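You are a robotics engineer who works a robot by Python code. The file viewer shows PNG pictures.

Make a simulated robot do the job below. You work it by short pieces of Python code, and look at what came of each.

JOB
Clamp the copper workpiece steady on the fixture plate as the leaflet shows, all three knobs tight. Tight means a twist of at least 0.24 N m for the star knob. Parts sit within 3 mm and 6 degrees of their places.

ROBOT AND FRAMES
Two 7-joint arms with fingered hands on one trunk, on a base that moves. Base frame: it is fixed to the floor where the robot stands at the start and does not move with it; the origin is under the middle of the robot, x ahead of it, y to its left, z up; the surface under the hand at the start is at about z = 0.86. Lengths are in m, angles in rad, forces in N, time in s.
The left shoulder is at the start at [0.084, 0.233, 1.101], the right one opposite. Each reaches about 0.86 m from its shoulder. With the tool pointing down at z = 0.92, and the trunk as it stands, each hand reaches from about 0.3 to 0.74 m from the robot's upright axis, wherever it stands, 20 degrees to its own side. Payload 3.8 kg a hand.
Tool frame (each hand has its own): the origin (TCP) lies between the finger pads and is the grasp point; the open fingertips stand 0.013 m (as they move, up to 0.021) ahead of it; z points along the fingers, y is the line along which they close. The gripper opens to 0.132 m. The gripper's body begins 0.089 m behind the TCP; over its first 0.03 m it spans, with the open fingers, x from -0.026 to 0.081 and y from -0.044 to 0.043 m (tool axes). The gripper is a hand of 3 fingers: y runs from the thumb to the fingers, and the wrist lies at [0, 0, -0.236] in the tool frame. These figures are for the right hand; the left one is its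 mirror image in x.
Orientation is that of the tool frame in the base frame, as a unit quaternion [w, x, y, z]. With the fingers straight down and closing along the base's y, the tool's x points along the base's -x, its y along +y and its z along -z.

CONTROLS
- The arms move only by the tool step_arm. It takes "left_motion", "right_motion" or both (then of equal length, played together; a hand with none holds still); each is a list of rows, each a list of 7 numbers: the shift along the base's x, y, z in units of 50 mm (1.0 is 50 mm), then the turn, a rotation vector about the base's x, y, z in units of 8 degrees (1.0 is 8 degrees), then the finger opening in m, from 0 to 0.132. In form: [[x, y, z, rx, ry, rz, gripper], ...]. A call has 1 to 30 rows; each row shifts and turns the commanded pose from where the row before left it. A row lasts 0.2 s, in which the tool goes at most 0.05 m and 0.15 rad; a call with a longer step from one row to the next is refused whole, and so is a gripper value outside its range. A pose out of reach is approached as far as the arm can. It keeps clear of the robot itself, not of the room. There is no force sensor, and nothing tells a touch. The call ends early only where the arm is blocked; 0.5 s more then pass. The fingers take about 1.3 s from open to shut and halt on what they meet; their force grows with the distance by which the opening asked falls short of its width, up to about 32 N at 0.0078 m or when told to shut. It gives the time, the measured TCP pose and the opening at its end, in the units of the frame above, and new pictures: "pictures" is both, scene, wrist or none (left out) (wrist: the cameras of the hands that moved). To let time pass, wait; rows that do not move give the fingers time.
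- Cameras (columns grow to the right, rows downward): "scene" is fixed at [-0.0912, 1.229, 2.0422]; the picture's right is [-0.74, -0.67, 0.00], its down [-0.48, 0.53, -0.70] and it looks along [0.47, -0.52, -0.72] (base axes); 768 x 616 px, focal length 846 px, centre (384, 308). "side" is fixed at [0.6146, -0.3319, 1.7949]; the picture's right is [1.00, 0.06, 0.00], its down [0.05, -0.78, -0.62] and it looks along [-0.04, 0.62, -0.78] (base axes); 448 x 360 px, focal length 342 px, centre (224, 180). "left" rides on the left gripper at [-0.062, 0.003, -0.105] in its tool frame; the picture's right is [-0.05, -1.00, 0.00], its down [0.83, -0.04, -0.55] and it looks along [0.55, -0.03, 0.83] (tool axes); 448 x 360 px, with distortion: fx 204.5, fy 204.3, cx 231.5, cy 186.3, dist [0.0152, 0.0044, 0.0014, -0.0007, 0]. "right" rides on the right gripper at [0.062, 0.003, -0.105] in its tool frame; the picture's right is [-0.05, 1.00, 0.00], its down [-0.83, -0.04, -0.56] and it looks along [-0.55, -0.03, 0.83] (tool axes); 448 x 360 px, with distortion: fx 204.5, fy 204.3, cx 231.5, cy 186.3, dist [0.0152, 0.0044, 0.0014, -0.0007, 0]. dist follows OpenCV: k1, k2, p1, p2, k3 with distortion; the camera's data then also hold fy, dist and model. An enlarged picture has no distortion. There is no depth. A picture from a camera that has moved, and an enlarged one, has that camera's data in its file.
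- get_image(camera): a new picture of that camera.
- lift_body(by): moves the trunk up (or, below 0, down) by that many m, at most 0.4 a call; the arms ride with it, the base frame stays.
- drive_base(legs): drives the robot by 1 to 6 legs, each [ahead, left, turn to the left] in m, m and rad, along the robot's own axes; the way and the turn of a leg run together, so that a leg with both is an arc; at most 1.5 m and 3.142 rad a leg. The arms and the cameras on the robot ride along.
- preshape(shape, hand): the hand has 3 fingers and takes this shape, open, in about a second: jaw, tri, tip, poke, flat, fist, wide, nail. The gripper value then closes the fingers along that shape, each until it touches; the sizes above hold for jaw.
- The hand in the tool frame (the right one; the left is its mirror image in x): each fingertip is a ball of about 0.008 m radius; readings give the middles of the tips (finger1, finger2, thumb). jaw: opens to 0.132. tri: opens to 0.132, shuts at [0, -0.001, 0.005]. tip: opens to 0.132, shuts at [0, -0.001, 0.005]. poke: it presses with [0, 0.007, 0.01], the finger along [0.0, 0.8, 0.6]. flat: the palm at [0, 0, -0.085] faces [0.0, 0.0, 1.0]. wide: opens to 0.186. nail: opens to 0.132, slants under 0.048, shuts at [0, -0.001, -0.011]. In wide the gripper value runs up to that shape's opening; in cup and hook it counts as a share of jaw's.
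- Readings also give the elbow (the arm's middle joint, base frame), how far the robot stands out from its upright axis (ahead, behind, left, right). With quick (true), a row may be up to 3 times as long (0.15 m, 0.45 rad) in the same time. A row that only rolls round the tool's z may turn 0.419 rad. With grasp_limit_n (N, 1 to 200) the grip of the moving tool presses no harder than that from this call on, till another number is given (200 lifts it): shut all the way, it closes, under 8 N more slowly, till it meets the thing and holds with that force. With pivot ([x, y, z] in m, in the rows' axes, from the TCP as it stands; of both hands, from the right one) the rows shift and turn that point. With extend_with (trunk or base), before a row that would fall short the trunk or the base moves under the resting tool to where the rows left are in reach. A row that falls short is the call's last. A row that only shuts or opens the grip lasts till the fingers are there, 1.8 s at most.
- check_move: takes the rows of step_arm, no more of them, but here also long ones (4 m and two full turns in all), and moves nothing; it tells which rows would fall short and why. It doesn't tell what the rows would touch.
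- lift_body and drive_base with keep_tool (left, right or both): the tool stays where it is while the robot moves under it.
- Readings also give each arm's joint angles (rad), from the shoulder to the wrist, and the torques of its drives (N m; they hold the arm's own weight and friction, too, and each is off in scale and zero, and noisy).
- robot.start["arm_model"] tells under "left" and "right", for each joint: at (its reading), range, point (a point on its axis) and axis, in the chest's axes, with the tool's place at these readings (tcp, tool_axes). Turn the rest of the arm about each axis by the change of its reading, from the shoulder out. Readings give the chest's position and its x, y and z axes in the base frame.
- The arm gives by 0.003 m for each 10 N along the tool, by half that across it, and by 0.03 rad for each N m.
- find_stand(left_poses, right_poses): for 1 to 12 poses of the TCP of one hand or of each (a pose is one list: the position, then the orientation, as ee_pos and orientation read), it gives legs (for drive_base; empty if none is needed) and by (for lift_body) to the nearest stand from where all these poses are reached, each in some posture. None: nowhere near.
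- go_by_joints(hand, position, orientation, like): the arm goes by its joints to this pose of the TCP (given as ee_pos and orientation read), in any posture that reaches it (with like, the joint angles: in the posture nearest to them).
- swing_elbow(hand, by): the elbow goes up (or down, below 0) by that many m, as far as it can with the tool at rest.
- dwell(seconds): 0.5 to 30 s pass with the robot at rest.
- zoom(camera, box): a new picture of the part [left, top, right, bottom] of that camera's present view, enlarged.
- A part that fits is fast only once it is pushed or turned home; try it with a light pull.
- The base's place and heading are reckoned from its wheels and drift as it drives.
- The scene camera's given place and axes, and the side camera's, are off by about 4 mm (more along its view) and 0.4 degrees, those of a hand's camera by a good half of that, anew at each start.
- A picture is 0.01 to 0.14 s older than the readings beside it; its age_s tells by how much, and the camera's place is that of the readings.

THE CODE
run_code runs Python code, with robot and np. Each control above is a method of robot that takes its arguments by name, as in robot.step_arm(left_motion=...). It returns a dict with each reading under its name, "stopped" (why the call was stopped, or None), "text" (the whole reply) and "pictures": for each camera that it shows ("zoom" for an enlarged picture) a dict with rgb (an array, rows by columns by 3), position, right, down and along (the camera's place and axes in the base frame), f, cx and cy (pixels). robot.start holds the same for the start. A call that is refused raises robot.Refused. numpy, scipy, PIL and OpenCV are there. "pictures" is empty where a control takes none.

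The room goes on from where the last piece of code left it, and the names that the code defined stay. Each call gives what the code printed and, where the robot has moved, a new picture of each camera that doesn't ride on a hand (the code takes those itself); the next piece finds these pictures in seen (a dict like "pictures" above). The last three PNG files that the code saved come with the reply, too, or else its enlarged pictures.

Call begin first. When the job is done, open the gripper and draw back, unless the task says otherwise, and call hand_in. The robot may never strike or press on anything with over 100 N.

Request:
begin()

```text
The code runs in /workdir/runs/start0.
clock: 0.0
left_ee_pos: [0.3742, 0.35, 1.1139]
left_orientation: [-0.001, 0.0, 1.0, 0.0]
left_gripper_width: 0.1317
left_shape: jaw
left_fingertips: [[-0.0122, 0.0743, 0.0049], [0.0117, 0.0738, 0.0052], [-0.0009, -0.0751, 0.0045]]
left_joint angles: [2.217, 1.775, -1.1, 1.941, -1.028, 2.011, -0.752]
left_joint torques: [7.62, -0.08, 4.92, -2.09, 0.01, -0.1, -0.04]
left_elbow: [0.1754, 0.5244, 1.2063]
right_ee_pos: [0.3729, 0.0151, 1.1825]
right_orientation: [0.0, 0.0, 1.0, 0.001]
right_gripper_width: 0.132
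right_shape: jaw
right_fingertips: [[0.0118, 0.0741, 0.0052], [-0.0122, 0.0741, 0.0049], [0.0004, -0.0747, 0.0037]]
right_joint angles: [2.494, 0.677, -0.995, 1.503, 2.119, -2.011, 0.035]
right_joint torques: [13.15, 3.68, 5.63, -1.45, 0.1, -0.04, -0.07]
right_elbow: [0.3565, -0.2472, 1.2787]
trunk travel left (down, up): [-0.388, 0.093]
robot x, y, heading: [0.002, 0.0006, 0.003]
stands out: [0.462, 0.28, 0.594, 0.316]
chest position: [0.0378, 0.0002, 1.0881]
chest axes: [[0.9042, 0.0, -0.4272], [0.0, 1.0, 0.0], [0.4272, 0.0, 0.9042]]
at 0 s; pictures: scene, side
```

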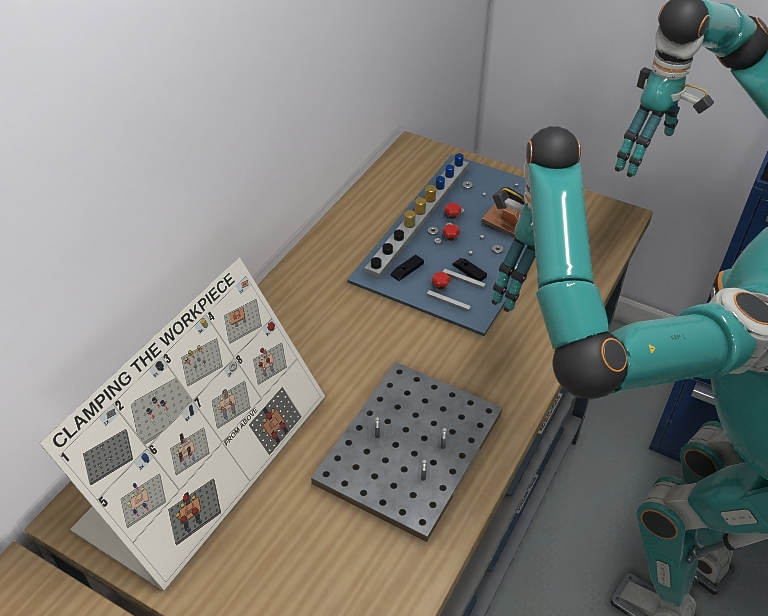

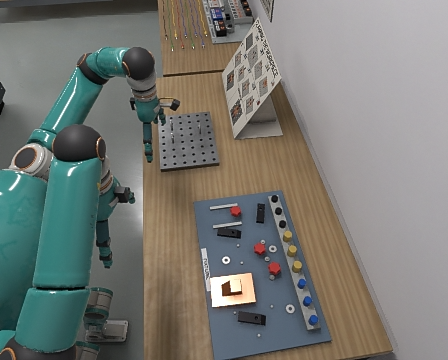

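```python
from PIL import Image
import cv2
def save(p,name,scale=1):
    im=Image.fromarray(p['rgb'])
    if scale!=1: im=im.resize((int(im.width*scale),int(im.height*scale)),Image.LANCZOS)
    im.save(name)
r=robot.zoom(camera='scene',box=[30,250,340,590]); save(r['pictures']['zoom'],'a.png'); print(r['text']); print(r['pictures']['zoom']['rgb'].shape)
r=robot.zoom(camera='scene',box=[340,130,560,340]); save(r['pictures']['zoom'],'b.png')
r=robot.zoom(camera='side',box=[185,180,345,360]); save(r['pictures']['zoom'],'c.png')
print(robot.start.keys())
print(robot.start['arm_model'])
```

```text
1.81 times; it has an f, cx and cy of its own
(616, 768, 3)
dict_keys(['stopped', 'text', 'clock', 'left_ee_pos', 'left_orientation', 'left_gripper_width', 'left_shape', 'left_fingertips', 'left_joint angles', 'left_joint torques', 'left_elbow', 'right_ee_pos', 'right_orientation', 'right_gripper_width', 'right_shape', 'right_fingertips', 'right_joint angles', 'right_joint torques', 'right_elbow', 'trunk travel left (down, up)', 'robot x, y, heading', 'stands out', 'chest position', 'chest axes', 'pictures', 'arm_model'])
{'left': {'at': [2.21727, 1.7743, -1.09973, 1.94081, -1.02748, 2.00992, -0.75189], 'range': [[-1.15192, 2.96706], [-0.40143, 2.56563], [-2.56563, 2.56563], [0.03491, 2.51327], [-2.86234, 2.86234], [-2.00713, 2.00713], [-3.00197, 3.00197]], 'point': [[0.02, 0.1739, 0.0], [0.0363, 0.2332, 0.0312], [0.0437, 0.3236, 0.065], [0.0739, 0.524, 0.1685], [0.1166, 0.4831, 0.2488], [0.193, 0.3493, 0.38], [0.2165, 0.3494, 0.3303]], 'axis': [[0.0, -0.9553, -0.2955], [-0.6024, -0.2359, 0.7626], [-0.0769, -0.9338, -0.3496], [0.8973, 0.088, -0.4325], [-0.3774, 0.6611, -0.6485], [0.6598, 0.6834, 0.3126], [-0.4277, -0.0006, 0.9039]], 'slides': [False, False, False, False, False, False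, False], 'tcp': [0.2941, 0.3495, 0.1664], 'tool_axes': [[-0.9039, -0.0004, -0.4277], [-0.0006, 1.0, 0.0003], [0.4277, 0.0006, -0.9039]]}, 'right': {'at': [2.49373, 0.67649, -0.99571, 1.50255, 2.11866, -2.0101, 0.03438], 'range': [[-1.15192, 2.96706], [-0.40143, 2.56563], [-2.56563, 2.56563], [0.03491, 2.51327], [-2.86234, 2.86234], [-2.00713, 2.00713], [-3.00197, 3.00197]], 'point': [[0.02, -0.1739, 0.0], [0.0323, -0.2321, 0.035], [0.0866, -0.2449, 0.1141], [0.2059, -0.2476, 0.3079], [0.2031, -0.1672, 0.3668], [0.1608, 0.0157, 0.4423], [0.1843, 0.0158, 0.3926]], 'axis': [[0.0, -0.9553, 0.2955], [0.7974, -0.1783, -0.5765], [0.5612, -0.1321, 0.8171], [-0.7898, -0.3808, 0.4809], [-0.2088, 0.9041, 0.3729], [0.9037, 0.0326, 0.427], [0.4271, 0.0013, -0.9042]], 'slides': [False, False, False, False, False, False, False], 'tcp': [0.2618, 0.016, 0.2286], 'tool_axes': [[-0.9042, 0.0018, -0.4271], [0.0011, 1.0, 0.0019], [0.4271, 0.0013, -0.9042]]}}
at 0 s; pictures: a.png, b.png, c.png
```

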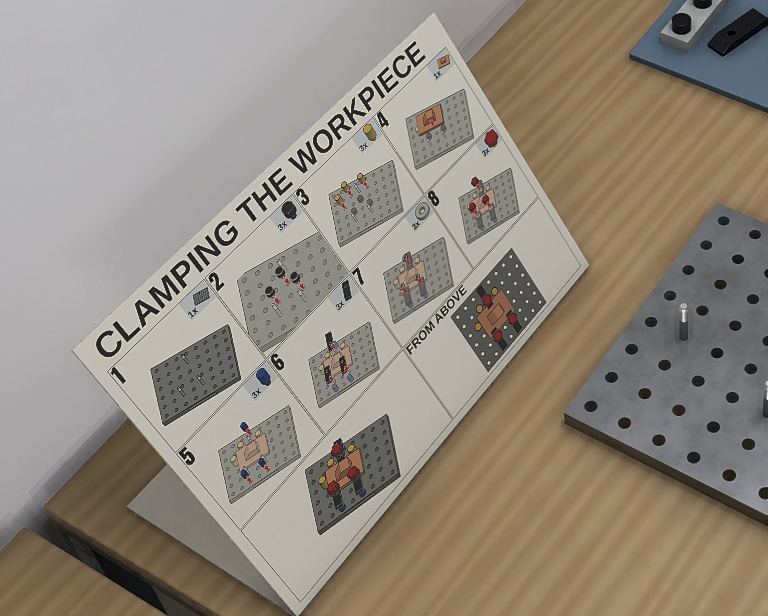

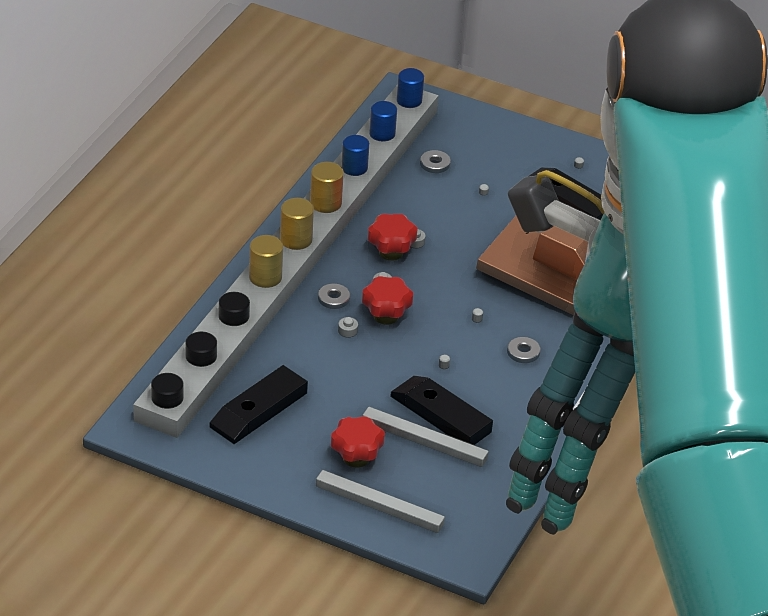

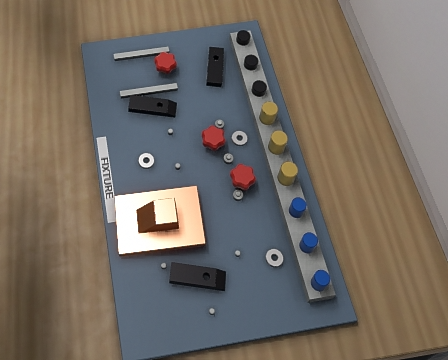

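```python
import pickle
S=robot.start['pictures']['scene']
def cam(p):
    return dict(pos=np.array(p['position']),R=np.array([p['right'],p['down'],p['along']]),f=p['f'],fy=p.get('fy',p['f']),cx=p['cx'],cy=p['cy'],dist=p.get('dist'))
print({k:v for k,v in S.items() if k!='rgb'})
tiles=[]
for y0 in range(250,590,90):
    for x0 in range(30,330,110):
        r=robot.zoom(camera='scene',box=[x0,y0,x0+128,min(616,y0+103)])
        tiles.append(r['pictures']['zoom'])
print({k:v for k,v in tiles[0].items() if k!='rgb'})
print({k:v for k,v in tiles[5].items() if k!='rgb'})
```

```text
{'position': array([-0.0912,  1.229 ,  2.0422]), 'right': array([-0.7444, -0.6678,  0.    ]), 'down': array([-0.4785,  0.5334, -0.6976]), 'along': array([ 0.4658, -0.5192, -0.7165]), 'f': 846.2, 'cx': 384.0, 'cy': 308.0, 'age_s': 0.069}
{'position': array([-0.0912,  1.229 ,  2.0422]), 'right': array([-0.7444, -0.6678,  0.    ]), 'down': array([-0.4785,  0.5334, -0.6976]), 'along': array([ 0.4658, -0.5192, -0.7165]), 'f': 5060.9, 'cx': 2118.4, 'cy': 346.9, 'age_s': 0.069}
{'position': array([-0.0912,  1.229 ,  2.0422]), 'right': array([-0.7444, -0.6678,  0.    ]), 'down': array([-0.4785,  0.5334, -0.6976]), 'along': array([ 0.4658, -0.5192, -0.7165]), 'f': 5060.9, 'cx': 802.6, 'cy': -191.4, 'age_s': 0.069}
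at 0 s; pictures: 014_zoom.png, 015_zoom.png, 016_zoom.png
```

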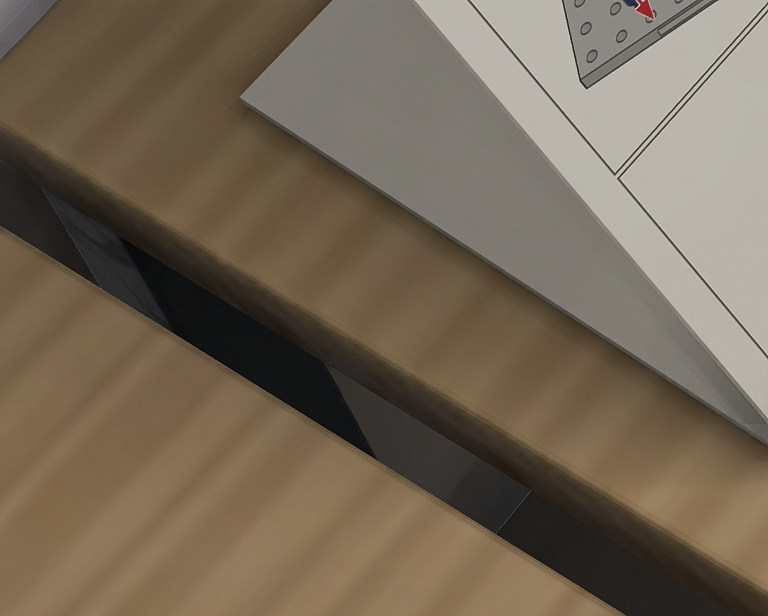

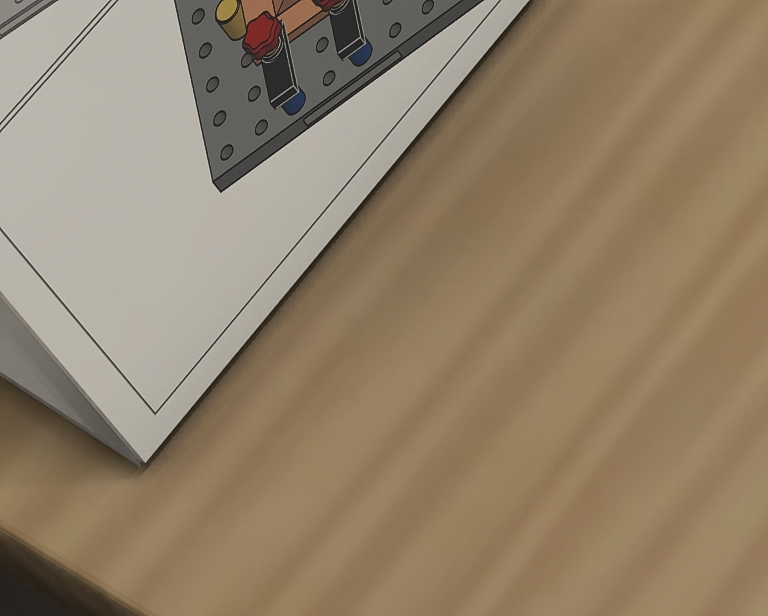

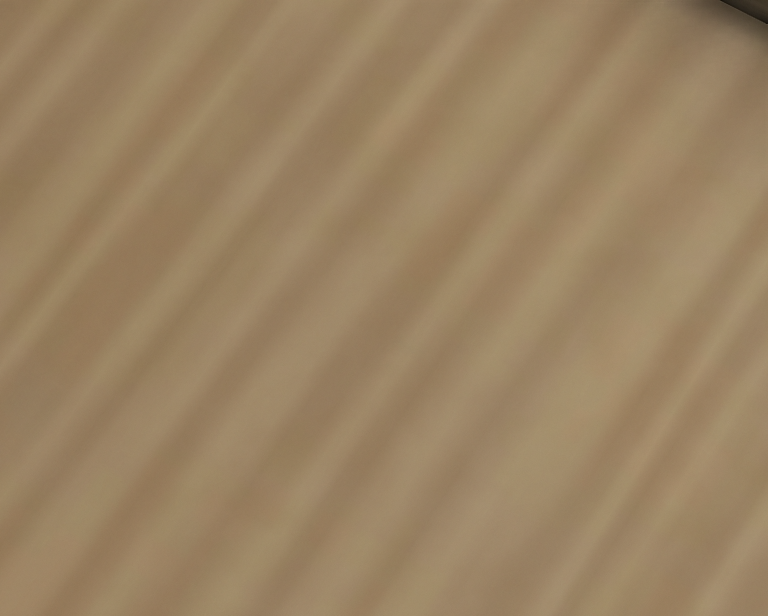

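```python
W,H=2400,1800
src=np.float32([[40,443],[240,258],[324,399],[165,589]])
Hm=cv2.getPerspectiveTransform(np.float32([[0,0],[W,0],[W,H],[0,H]]),src)
out=np.zeros((H,W,3),np.uint8)
for t in tiles:
    s=t['f']/S['f']
    A=np.array([[s,0,t['cx']-s*S['cx']],[0,s,t['cy']-s*S['cy']],[0,0,1]])
    M=A@Hm
    w=cv2.warpPerspective(t['rgb'],M,(W,H),flags=cv2.INTER_CUBIC|cv2.WARP_INVERSE_MAP)
    m=np.zeros(t['rgb'].shape[:2],np.uint8); m[4:-4,4:-4]=1
    mm=cv2.warpPerspective(m,M,(W,H),flags=cv2.INTER_NEAREST|cv2.WARP_INVERSE_MAP)
    out[mm>0]=w[mm>0]
leaf=out
Image.fromarray(out[180:1250,0:1230]).save('a.png')
Image.fromarray(out[180:1250,1170:]).save('b.png')
Image.fromarray(out[1200:,:]).save('c.png')
```

```text
at 0 s; pictures: a.png, b.png
```

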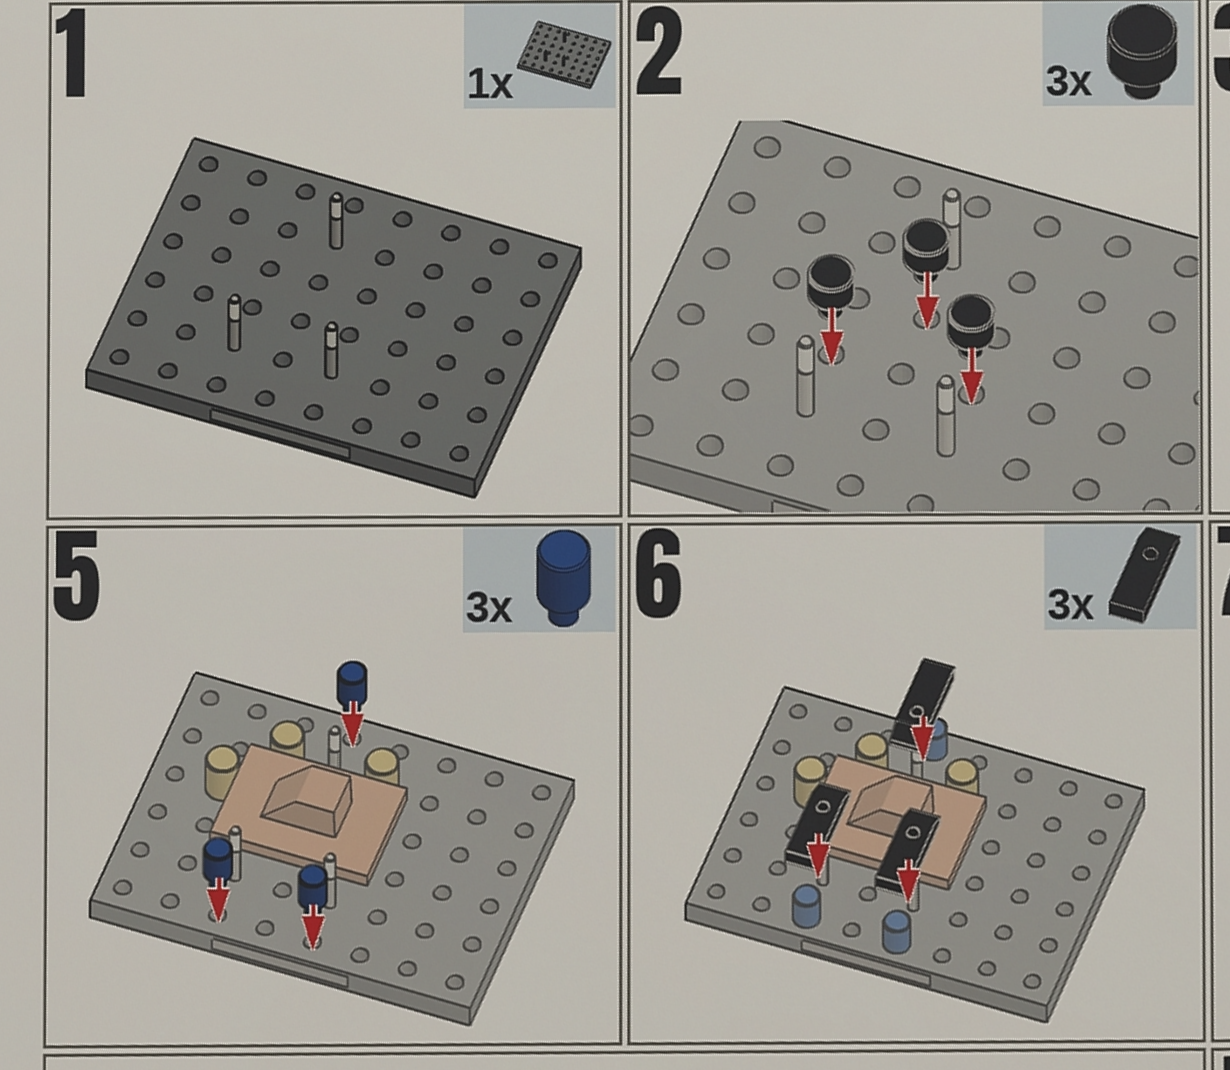

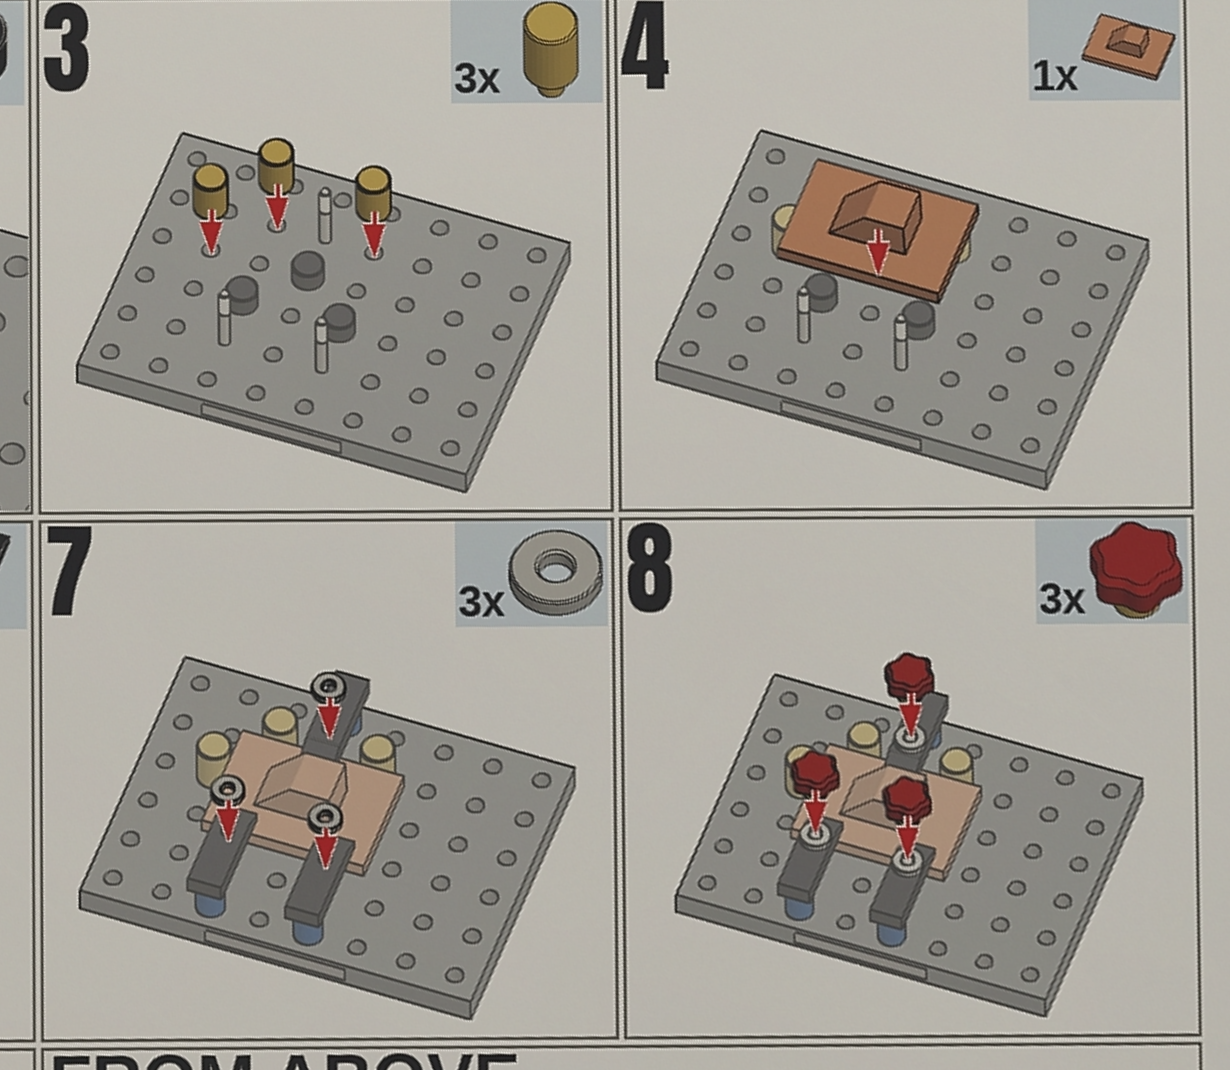

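```python
Image.fromarray(leaf[1220:1800,1450:2150]).resize((1400,1160),Image.LANCZOS).save('a.png')
Image.fromarray(leaf[1220:1800,250:1000]).resize((1300,1005),Image.LANCZOS).save('b.png')
```

```text
at 0 s; pictures: a.png, b.png
```

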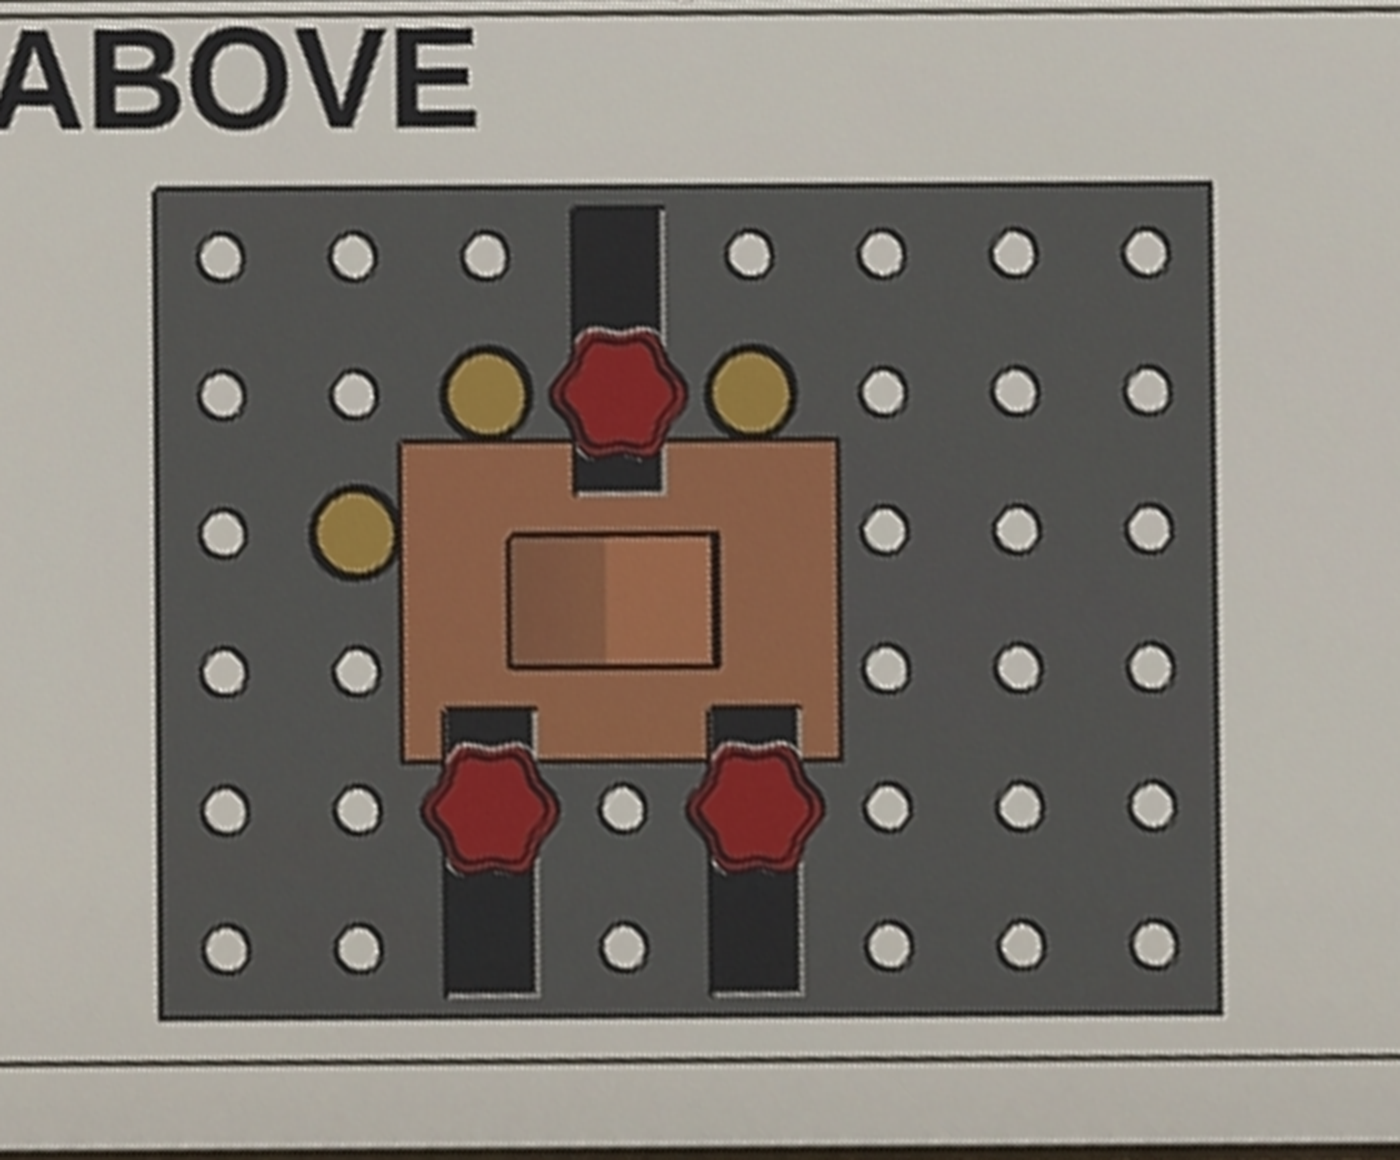

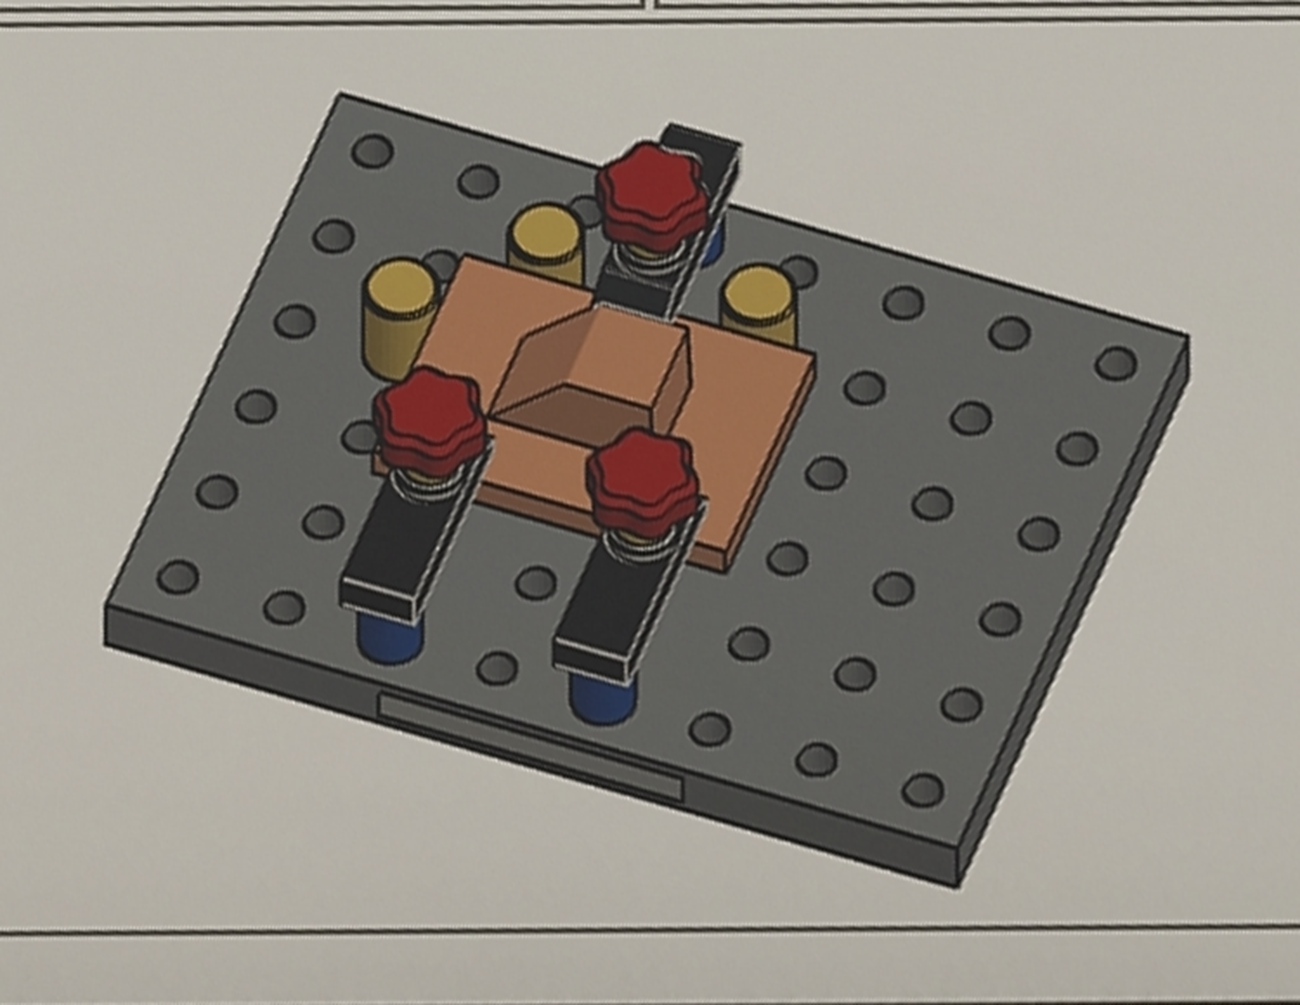

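```python
r=robot.zoom(camera='scene',box=[295,350,520,545]); zp=r['pictures']['zoom']; save(zp,'a.png')
print({k:v for k,v in zp.items() if k!='rgb'})
l=robot.get_image(camera='left')['pictures']['left']; rr=robot.get_image(camera='right')['pictures']['right']
Image.fromarray(np.hstack([l['rgb'],rr['rgb']])).resize((1792,720),Image.LANCZOS).save('b.png')
print({k:v for k,v in l.items() if k!='rgb'})
r=robot.zoom(camera='side',box=[150,100,240,175]); zs=r['pictures']['zoom']; save(zs,'c.png',2)
print({k:v for k,v in zs.items() if k!='rgb'})
```

```text
{'position': array([-0.0912,  1.229 ,  2.0422]), 'right': array([-0.7444, -0.6678,  0.    ]), 'down': array([-0.4785,  0.5334, -0.6976]), 'along': array([ 0.4658, -0.5192, -0.7165]), 'f': 2673.2, 'cx': 309.8, 'cy': -132.7, 'age_s': 0.069}
{'position': array([0.4364, 0.3535, 1.2179]), 'right': array([ 0.052 , -0.9986,  0.0011]), 'down': array([-0.831 , -0.0427,  0.5547]), 'along': array([-0.5538, -0.0297, -0.8321]), 'f': 204.5, 'cx': 231.5, 'cy': 186.3, 'fy': 204.3, 'dist': array([ 0.0152,  0.0044,  0.0014, -0.0007,  0.    ]), 'model': 'radial', 'age_s': 0.034}
{'position': array([ 0.6146, -0.3319,  1.7949]), 'right': array([0.9981, 0.0611, 0.    ]), 'down': array([ 0.0478, -0.7814, -0.6222]), 'along': array([-0.038 ,  0.621 , -0.7829]), 'f': 1643.8, 'cx': 363.2, 'cy': 384.0, 'age_s': 0.088}
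at 0 s; pictures: a.png, b.png, c.png
```

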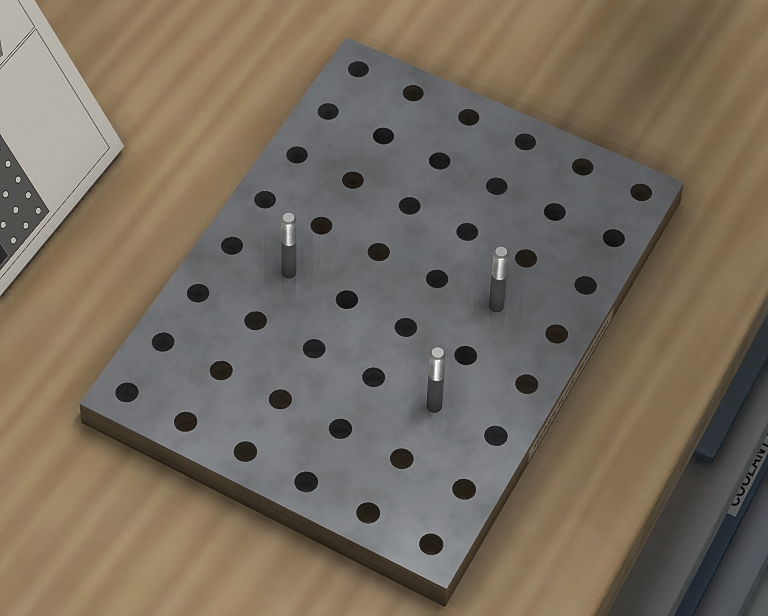

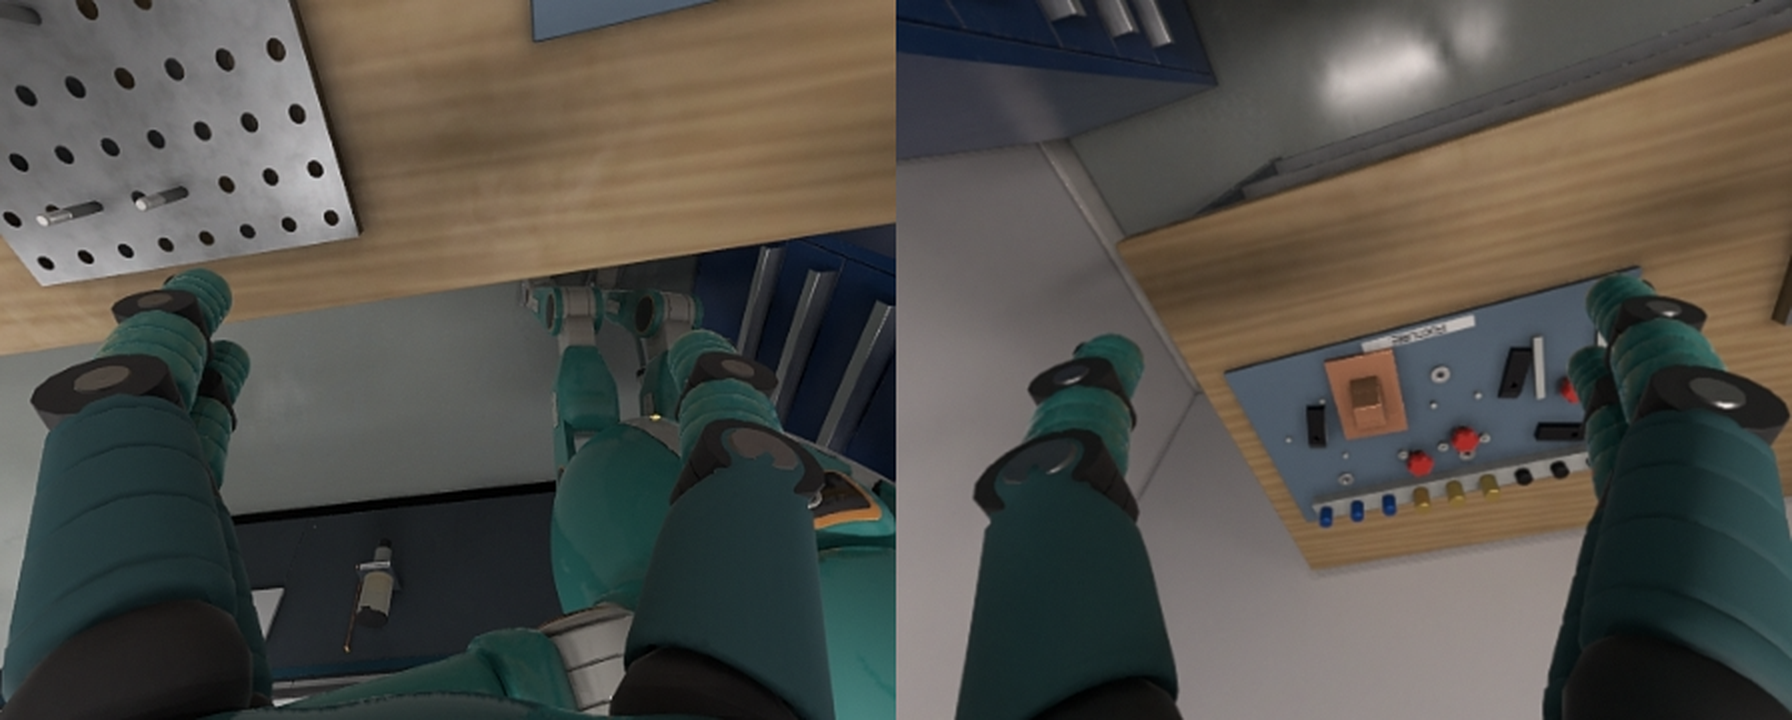

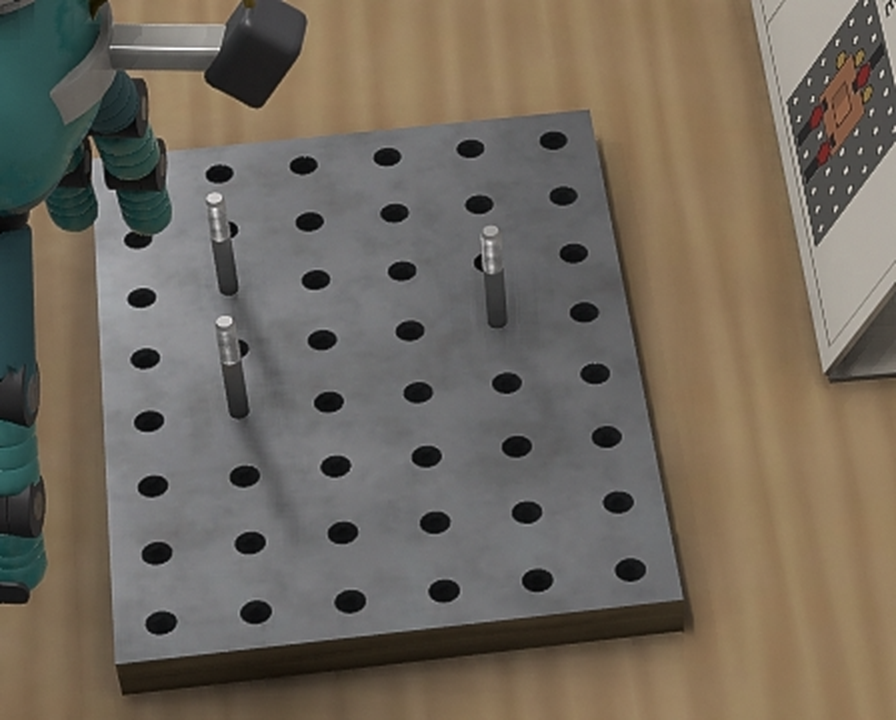

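```python
from scipy.spatial.transform import Rotation as Rot
from scipy.optimize import least_squares
def Rcam(p):
    R=np.array([p['right'],p['down'],p['along']],float)
    u,s,vt=np.linalg.svd(R); return u@vt
def ray(p,uv):
    uv=np.array(uv,float)
    if p.get('dist') is not None:
        K=np.array([[p['f'],0,p['cx']],[0,p['fy'],p['cy']],[0,0,1]])
        n=cv2.undistortPoints(uv.reshape(1,1,2),K,np.array(p['dist']))[0,0]
    else: n=np.array([(uv[0]-p['cx'])/p['f'],(uv[1]-p['cy'])/p['f']])
    d=Rcam(p).T@np.array([n[0],n[1],1]); return np.array(p['position'],float),d/np.linalg.norm(d)
def proj(p,X):
    X=np.atleast_2d(np.array(X,float)); c=(X-p['position'])@Rcam(p).T
    if p.get('dist') is not None:
        K=np.array([[p['f'],0,p['cx']],[0,p['fy'],p['cy']],[0,0,1]])
        return cv2.projectPoints(c,np.zeros(3),np.zeros(3),K,np.array(p['dist']))[0][:,0]
    return c[:,:2]/c[:,2:]*p['f']+[p['cx'],p['cy']]
def onz(p,uv,z):
    o,d=ray(p,uv); return o+d*(z-o[2])/d[2]
def tri(*obs):
    A=np.zeros((3,3));b=np.zeros(3);rs=[ray(p,uv) for p,uv in obs]
    for o,d in rs:
        M=np.eye(3)-np.outer(d,d);A+=M;b+=M@o
    X=np.linalg.solve(A,b)
    return X,[round(float(np.linalg.norm(np.cross(X-o,d))),4) for o,d in rs]
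np.set_printoptions(precision=4,suppress=True,linewidth=160)
for n,a,b in [('c1r1',(127,392),(553,140)),('c8r1',(358,69),(630,570)),('c8r6',(641,192),(161,622)),('c1r5',(368,512),(219,173)),('studtop c4r2',(288.5,217),(490,230)),('stud c3r5',(437,353),(215,198)),('stud c5r5',(501,251),(224,321)),('corner top',(683,185),(117,663))]:
    print(n,tri((zp,a),(zs,np.array(b)/2)))
```

```text
c1r1 (array([0.4803, 0.7263, 0.881 ]), [0.0036, 0.0036])
c8r1 (array([0.5325, 0.4871, 0.8815]), [0.0044, 0.0044])
c8r6 (array([0.362 , 0.4498, 0.882 ]), [0.0038, 0.0038])
c1r5 (array([0.344 , 0.6964, 0.8814]), [0.0034, 0.0034])
studtop c4r2 (array([0.4684, 0.6164, 0.9296]), [0.0038, 0.0038])
stud c3r5 (array([0.3589, 0.6284, 0.9289]), [0.0034, 0.0034])
stud c5r5 (array([0.3737, 0.5597, 0.9296]), [0.0037, 0.0037])
corner top (array([0.3487, 0.4301, 0.8808]), [0.0035, 0.0035])
at 0 s; pictures: none, as the robot has not moved
```

```python
t1=robot.zoom(camera='scene',box=[355,190,483,293])['pictures']['zoom']; save(t1,'a.png',1.5)
t2=robot.zoom(camera='scene',box=[395,145,523,248])['pictures']['zoom']; save(t2,'b.png',1.5)
sz=[]
for box in ([195,190,270,250],[245,190,320,250],[195,240,270,300],[250,240,325,300],[200,285,275,345],[255,285,330,345]):
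    sz.append(robot.zoom(camera='side',box=box)['pictures']['zoom'])
Image.fromarray(np.vstack([np.hstack([sz[2*i]['rgb'],sz[2*i+1]['rgb']]) for i in range(3)])).save('c.png')
```

```text
at 0 s; pictures: a.png, b.png, c.png
```

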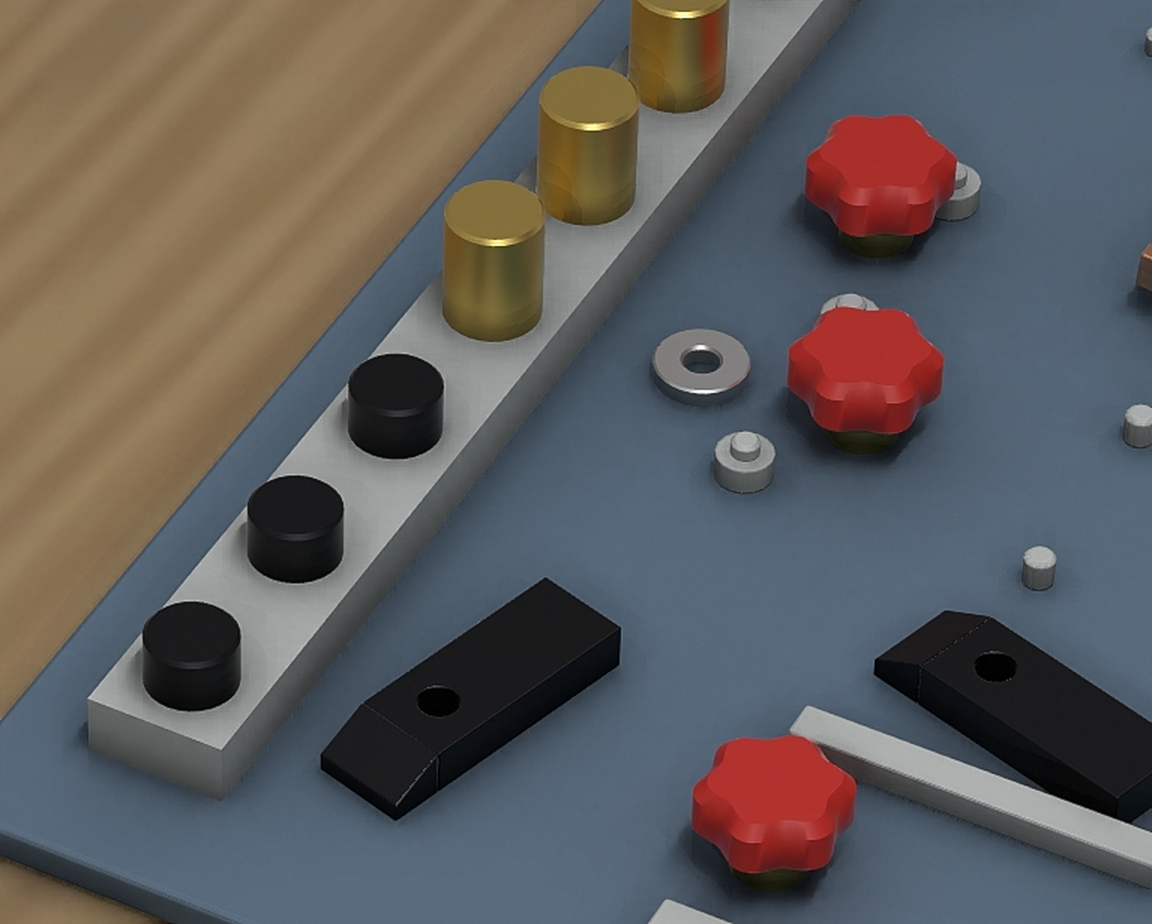

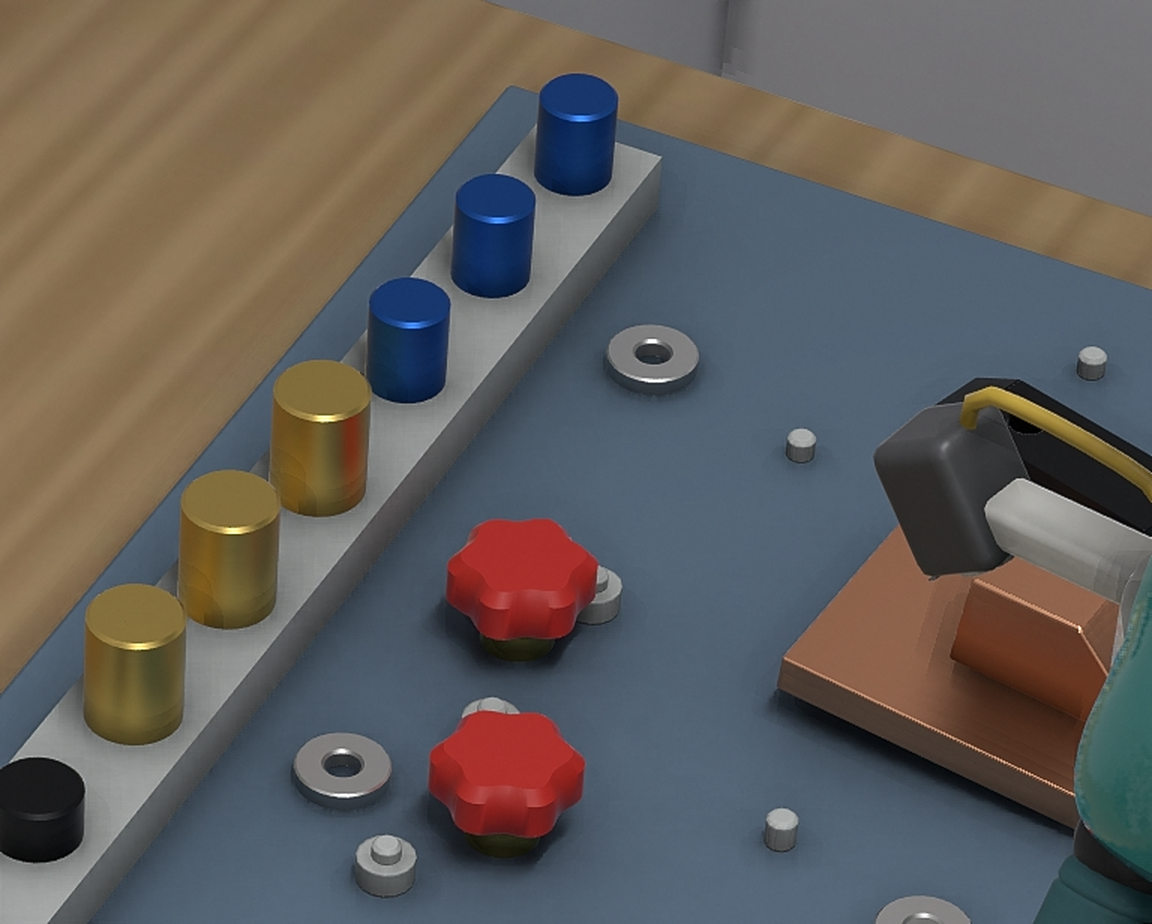

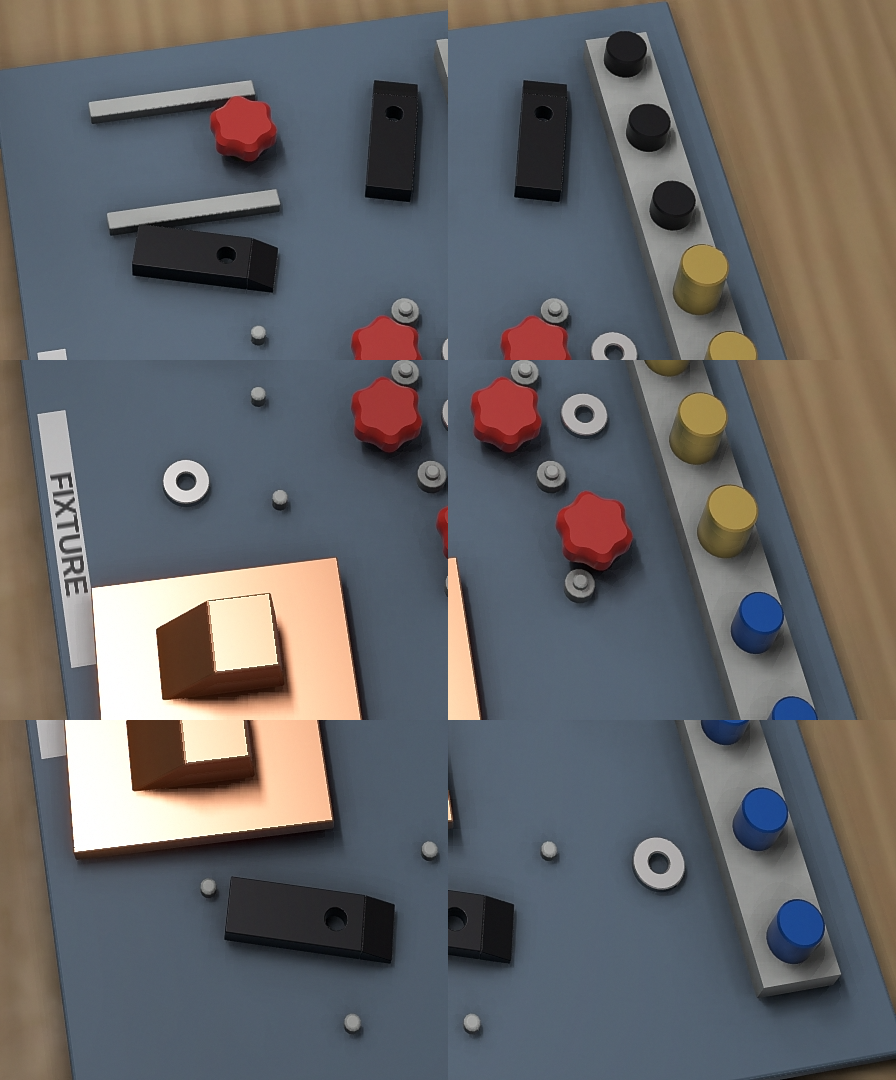

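```python
def szp(u,v):
    i=int(v//360)*2+int(u//448); return (sz[i],(u%448,v%360))
def T1(u,v): return (t1,(u/1.5,v/1.5))
def T2(u,v): return (t2,(u/1.5,v/1.5))
obs0={'blk1':(T1(191,632),szp(626,47)),'blk2':(T1(295,506),szp(649,121)),'blk3':(T1(396,383),szp(674,199)),
'gold1':(T1(494,211),szp(706,265)),'gold2':(T1(589,96),szp(704,414)),'gold3':(T2(321,389),szp(734,507)),
'blue1':(T2(410,301),szp(761,612)),'blue2':(T2(495,197),szp(765,808)),'blue3':(T2(578,96),szp(801,919)),
'w1':(T1(701,359),szp(584,413)),'w2':(T2(653,352),szp(659,862)),
'k1':(T1(774,787),szp(244,124)),'k2':(T1(866,356),szp(387,410)),'k3':(T1(881,160),szp(596,527)),
's1hole':(T1(438,701),szp(394,113)),'s2hole':(T1(995,666),szp(226,254)),
's1 tailA':(T1(547,578),szp(411,190)),'s1 tailB':(T1(620,627),szp(366,187)),
'wp corner':(T2(783,658),szp(336,558)),'post':(T1(1039,557),szp(258,332)),'post2':(T1(745,441),szp(405,307))}
for n,o in obs0.items(): print(n,tri(*o))
```

```text
blk1 (array([0.7426, 0.3161, 0.9036]), [0.0054, 0.0054])
blk2 (array([0.7532, 0.2694, 0.9036]), [0.0055, 0.0055])
blk3 (array([0.764 , 0.2226, 0.9038]), [0.0055, 0.0055])
gold1 (array([0.7751, 0.176 , 0.92  ]), [0.0054, 0.0054])
gold2 (array([0.7856, 0.1294, 0.9204]), [0.0054, 0.0054])
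gold3 (array([0.7964, 0.083 , 0.9207]), [0.0055, 0.0055])
blue1 (array([0.8062, 0.0363, 0.9153]), [0.006, 0.006])
blue2 (array([ 0.8169, -0.0099,  0.9157]), [0.006, 0.006])
blue3 (array([ 0.8274, -0.0559,  0.9165]), [0.0059, 0.0059])
w1 (array([0.7343, 0.1473, 0.8804]), [0.0056, 0.0056])
w2 (array([ 0.7758, -0.0243,  0.8813]), [0.0058, 0.0058])
k1 (array([0.6198, 0.2628, 0.8976]), [0.0049, 0.0049])
k2 (array([0.6944, 0.1373, 0.898 ]), [0.0053, 0.0053])
k3 (array([0.736 , 0.0796, 0.8983]), [0.0055, 0.0055])
s1hole (array([0.6995, 0.2822, 0.8866]), [0.0051, 0.0051])
s2hole (array([0.6141, 0.1906, 0.8874]), [0.0051, 0.0051])
s1 tailA (array([0.708 , 0.2349, 0.8864]), [0.0051, 0.0051])
s1 tailB (array([0.6851, 0.2358, 0.8859]), [0.0055, 0.0055])
wp corner (array([0.6712, 0.0619, 0.8947]), [0.0056, 0.0056])
post (array([0.632 , 0.1506, 0.8824]), [0.0053, 0.0053])
post2 (array([0.7047, 0.1675, 0.8854]), [0.0055, 0.0055])
at 0 s; pictures: none, as the robot has not moved
```

```python
th=np.radians(12.3); U=np.array([np.cos(th),np.sin(th),0]); V=np.array([-np.sin(th),np.cos(th),0])
for uv in [(652,212),(440,610),(405,131)]:
    X=onz(S,uv,0.86); print(X,X@U,X@V)
for uv in [(615,590),(575,445),(490,610)]:
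    X=onz(S,uv,0.0); print('floor',X,X@U,X@V)
def Rdown(yaw):  # yaw=0: start orientation
    return Rot.from_euler('z',yaw)*Rot.from_quat([0,1,0,0])
def q_of(R):
    q=R.as_quat(); return [q[3],q[0],q[1],q[2]]
def R_of(q): return Rot.from_quat([q[1],q[2],q[3],q[0]])
pts=[(0.7426,0.316,0.9),(0.827,-0.056,0.9),(0.66,-0.05,0.88),(0.50,0.62,0.9),(0.42,0.68,0.9),(0.325,0.62,0.9),(0.34,0.55,0.9)]
for hand in ('left','right'):
  for yaw in (-90,-45,0,45,90,180):
    r=robot.find_stand(**{hand+'_poses':[list(p)+q_of(Rdown(np.radians(yaw)+th)) for p in pts]})
    print(hand,yaw,r['text'])
z=robot.zoom(camera='scene',box=[460,360,768,616])['pictures']['zoom']; save(z,'a.png')
```

```text
[ 0.4362 -0.2385  0.86  ] 0.3753658857066829 -0.32596580138214964
[0.2098 0.7722 0.86  ] 0.36944731443547385 0.7097767612157062
[ 1.0429 -0.1122  0.86  ] 0.9950965741814365 -0.33179807621131535
floor [0.1308 0.1019 0.    ] 0.14949183400466318 0.07165406554073159
floor [ 0.4513 -0.2079  0.    ] 0.39663629230464786 -0.29923666399417276
floor [0.3357 0.3564 0.    ] 0.40388970507289146 0.27672789340290704
left -90 legs: None
by: None
left -45 legs: None
by: None
left 0 legs: None
by: None
left 45 legs: None
by: None
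left 90 legs: None
by: None
left 180 legs: None
by: None
right -90 legs: None
by: None
right -45 legs: None
by: None
right 0 legs: None
by: None
right 45 legs: None
by: None
right 90 legs: None
by: None
right 180 legs: None
by: None
at 0 s; pictures: scene, side, a.png
```

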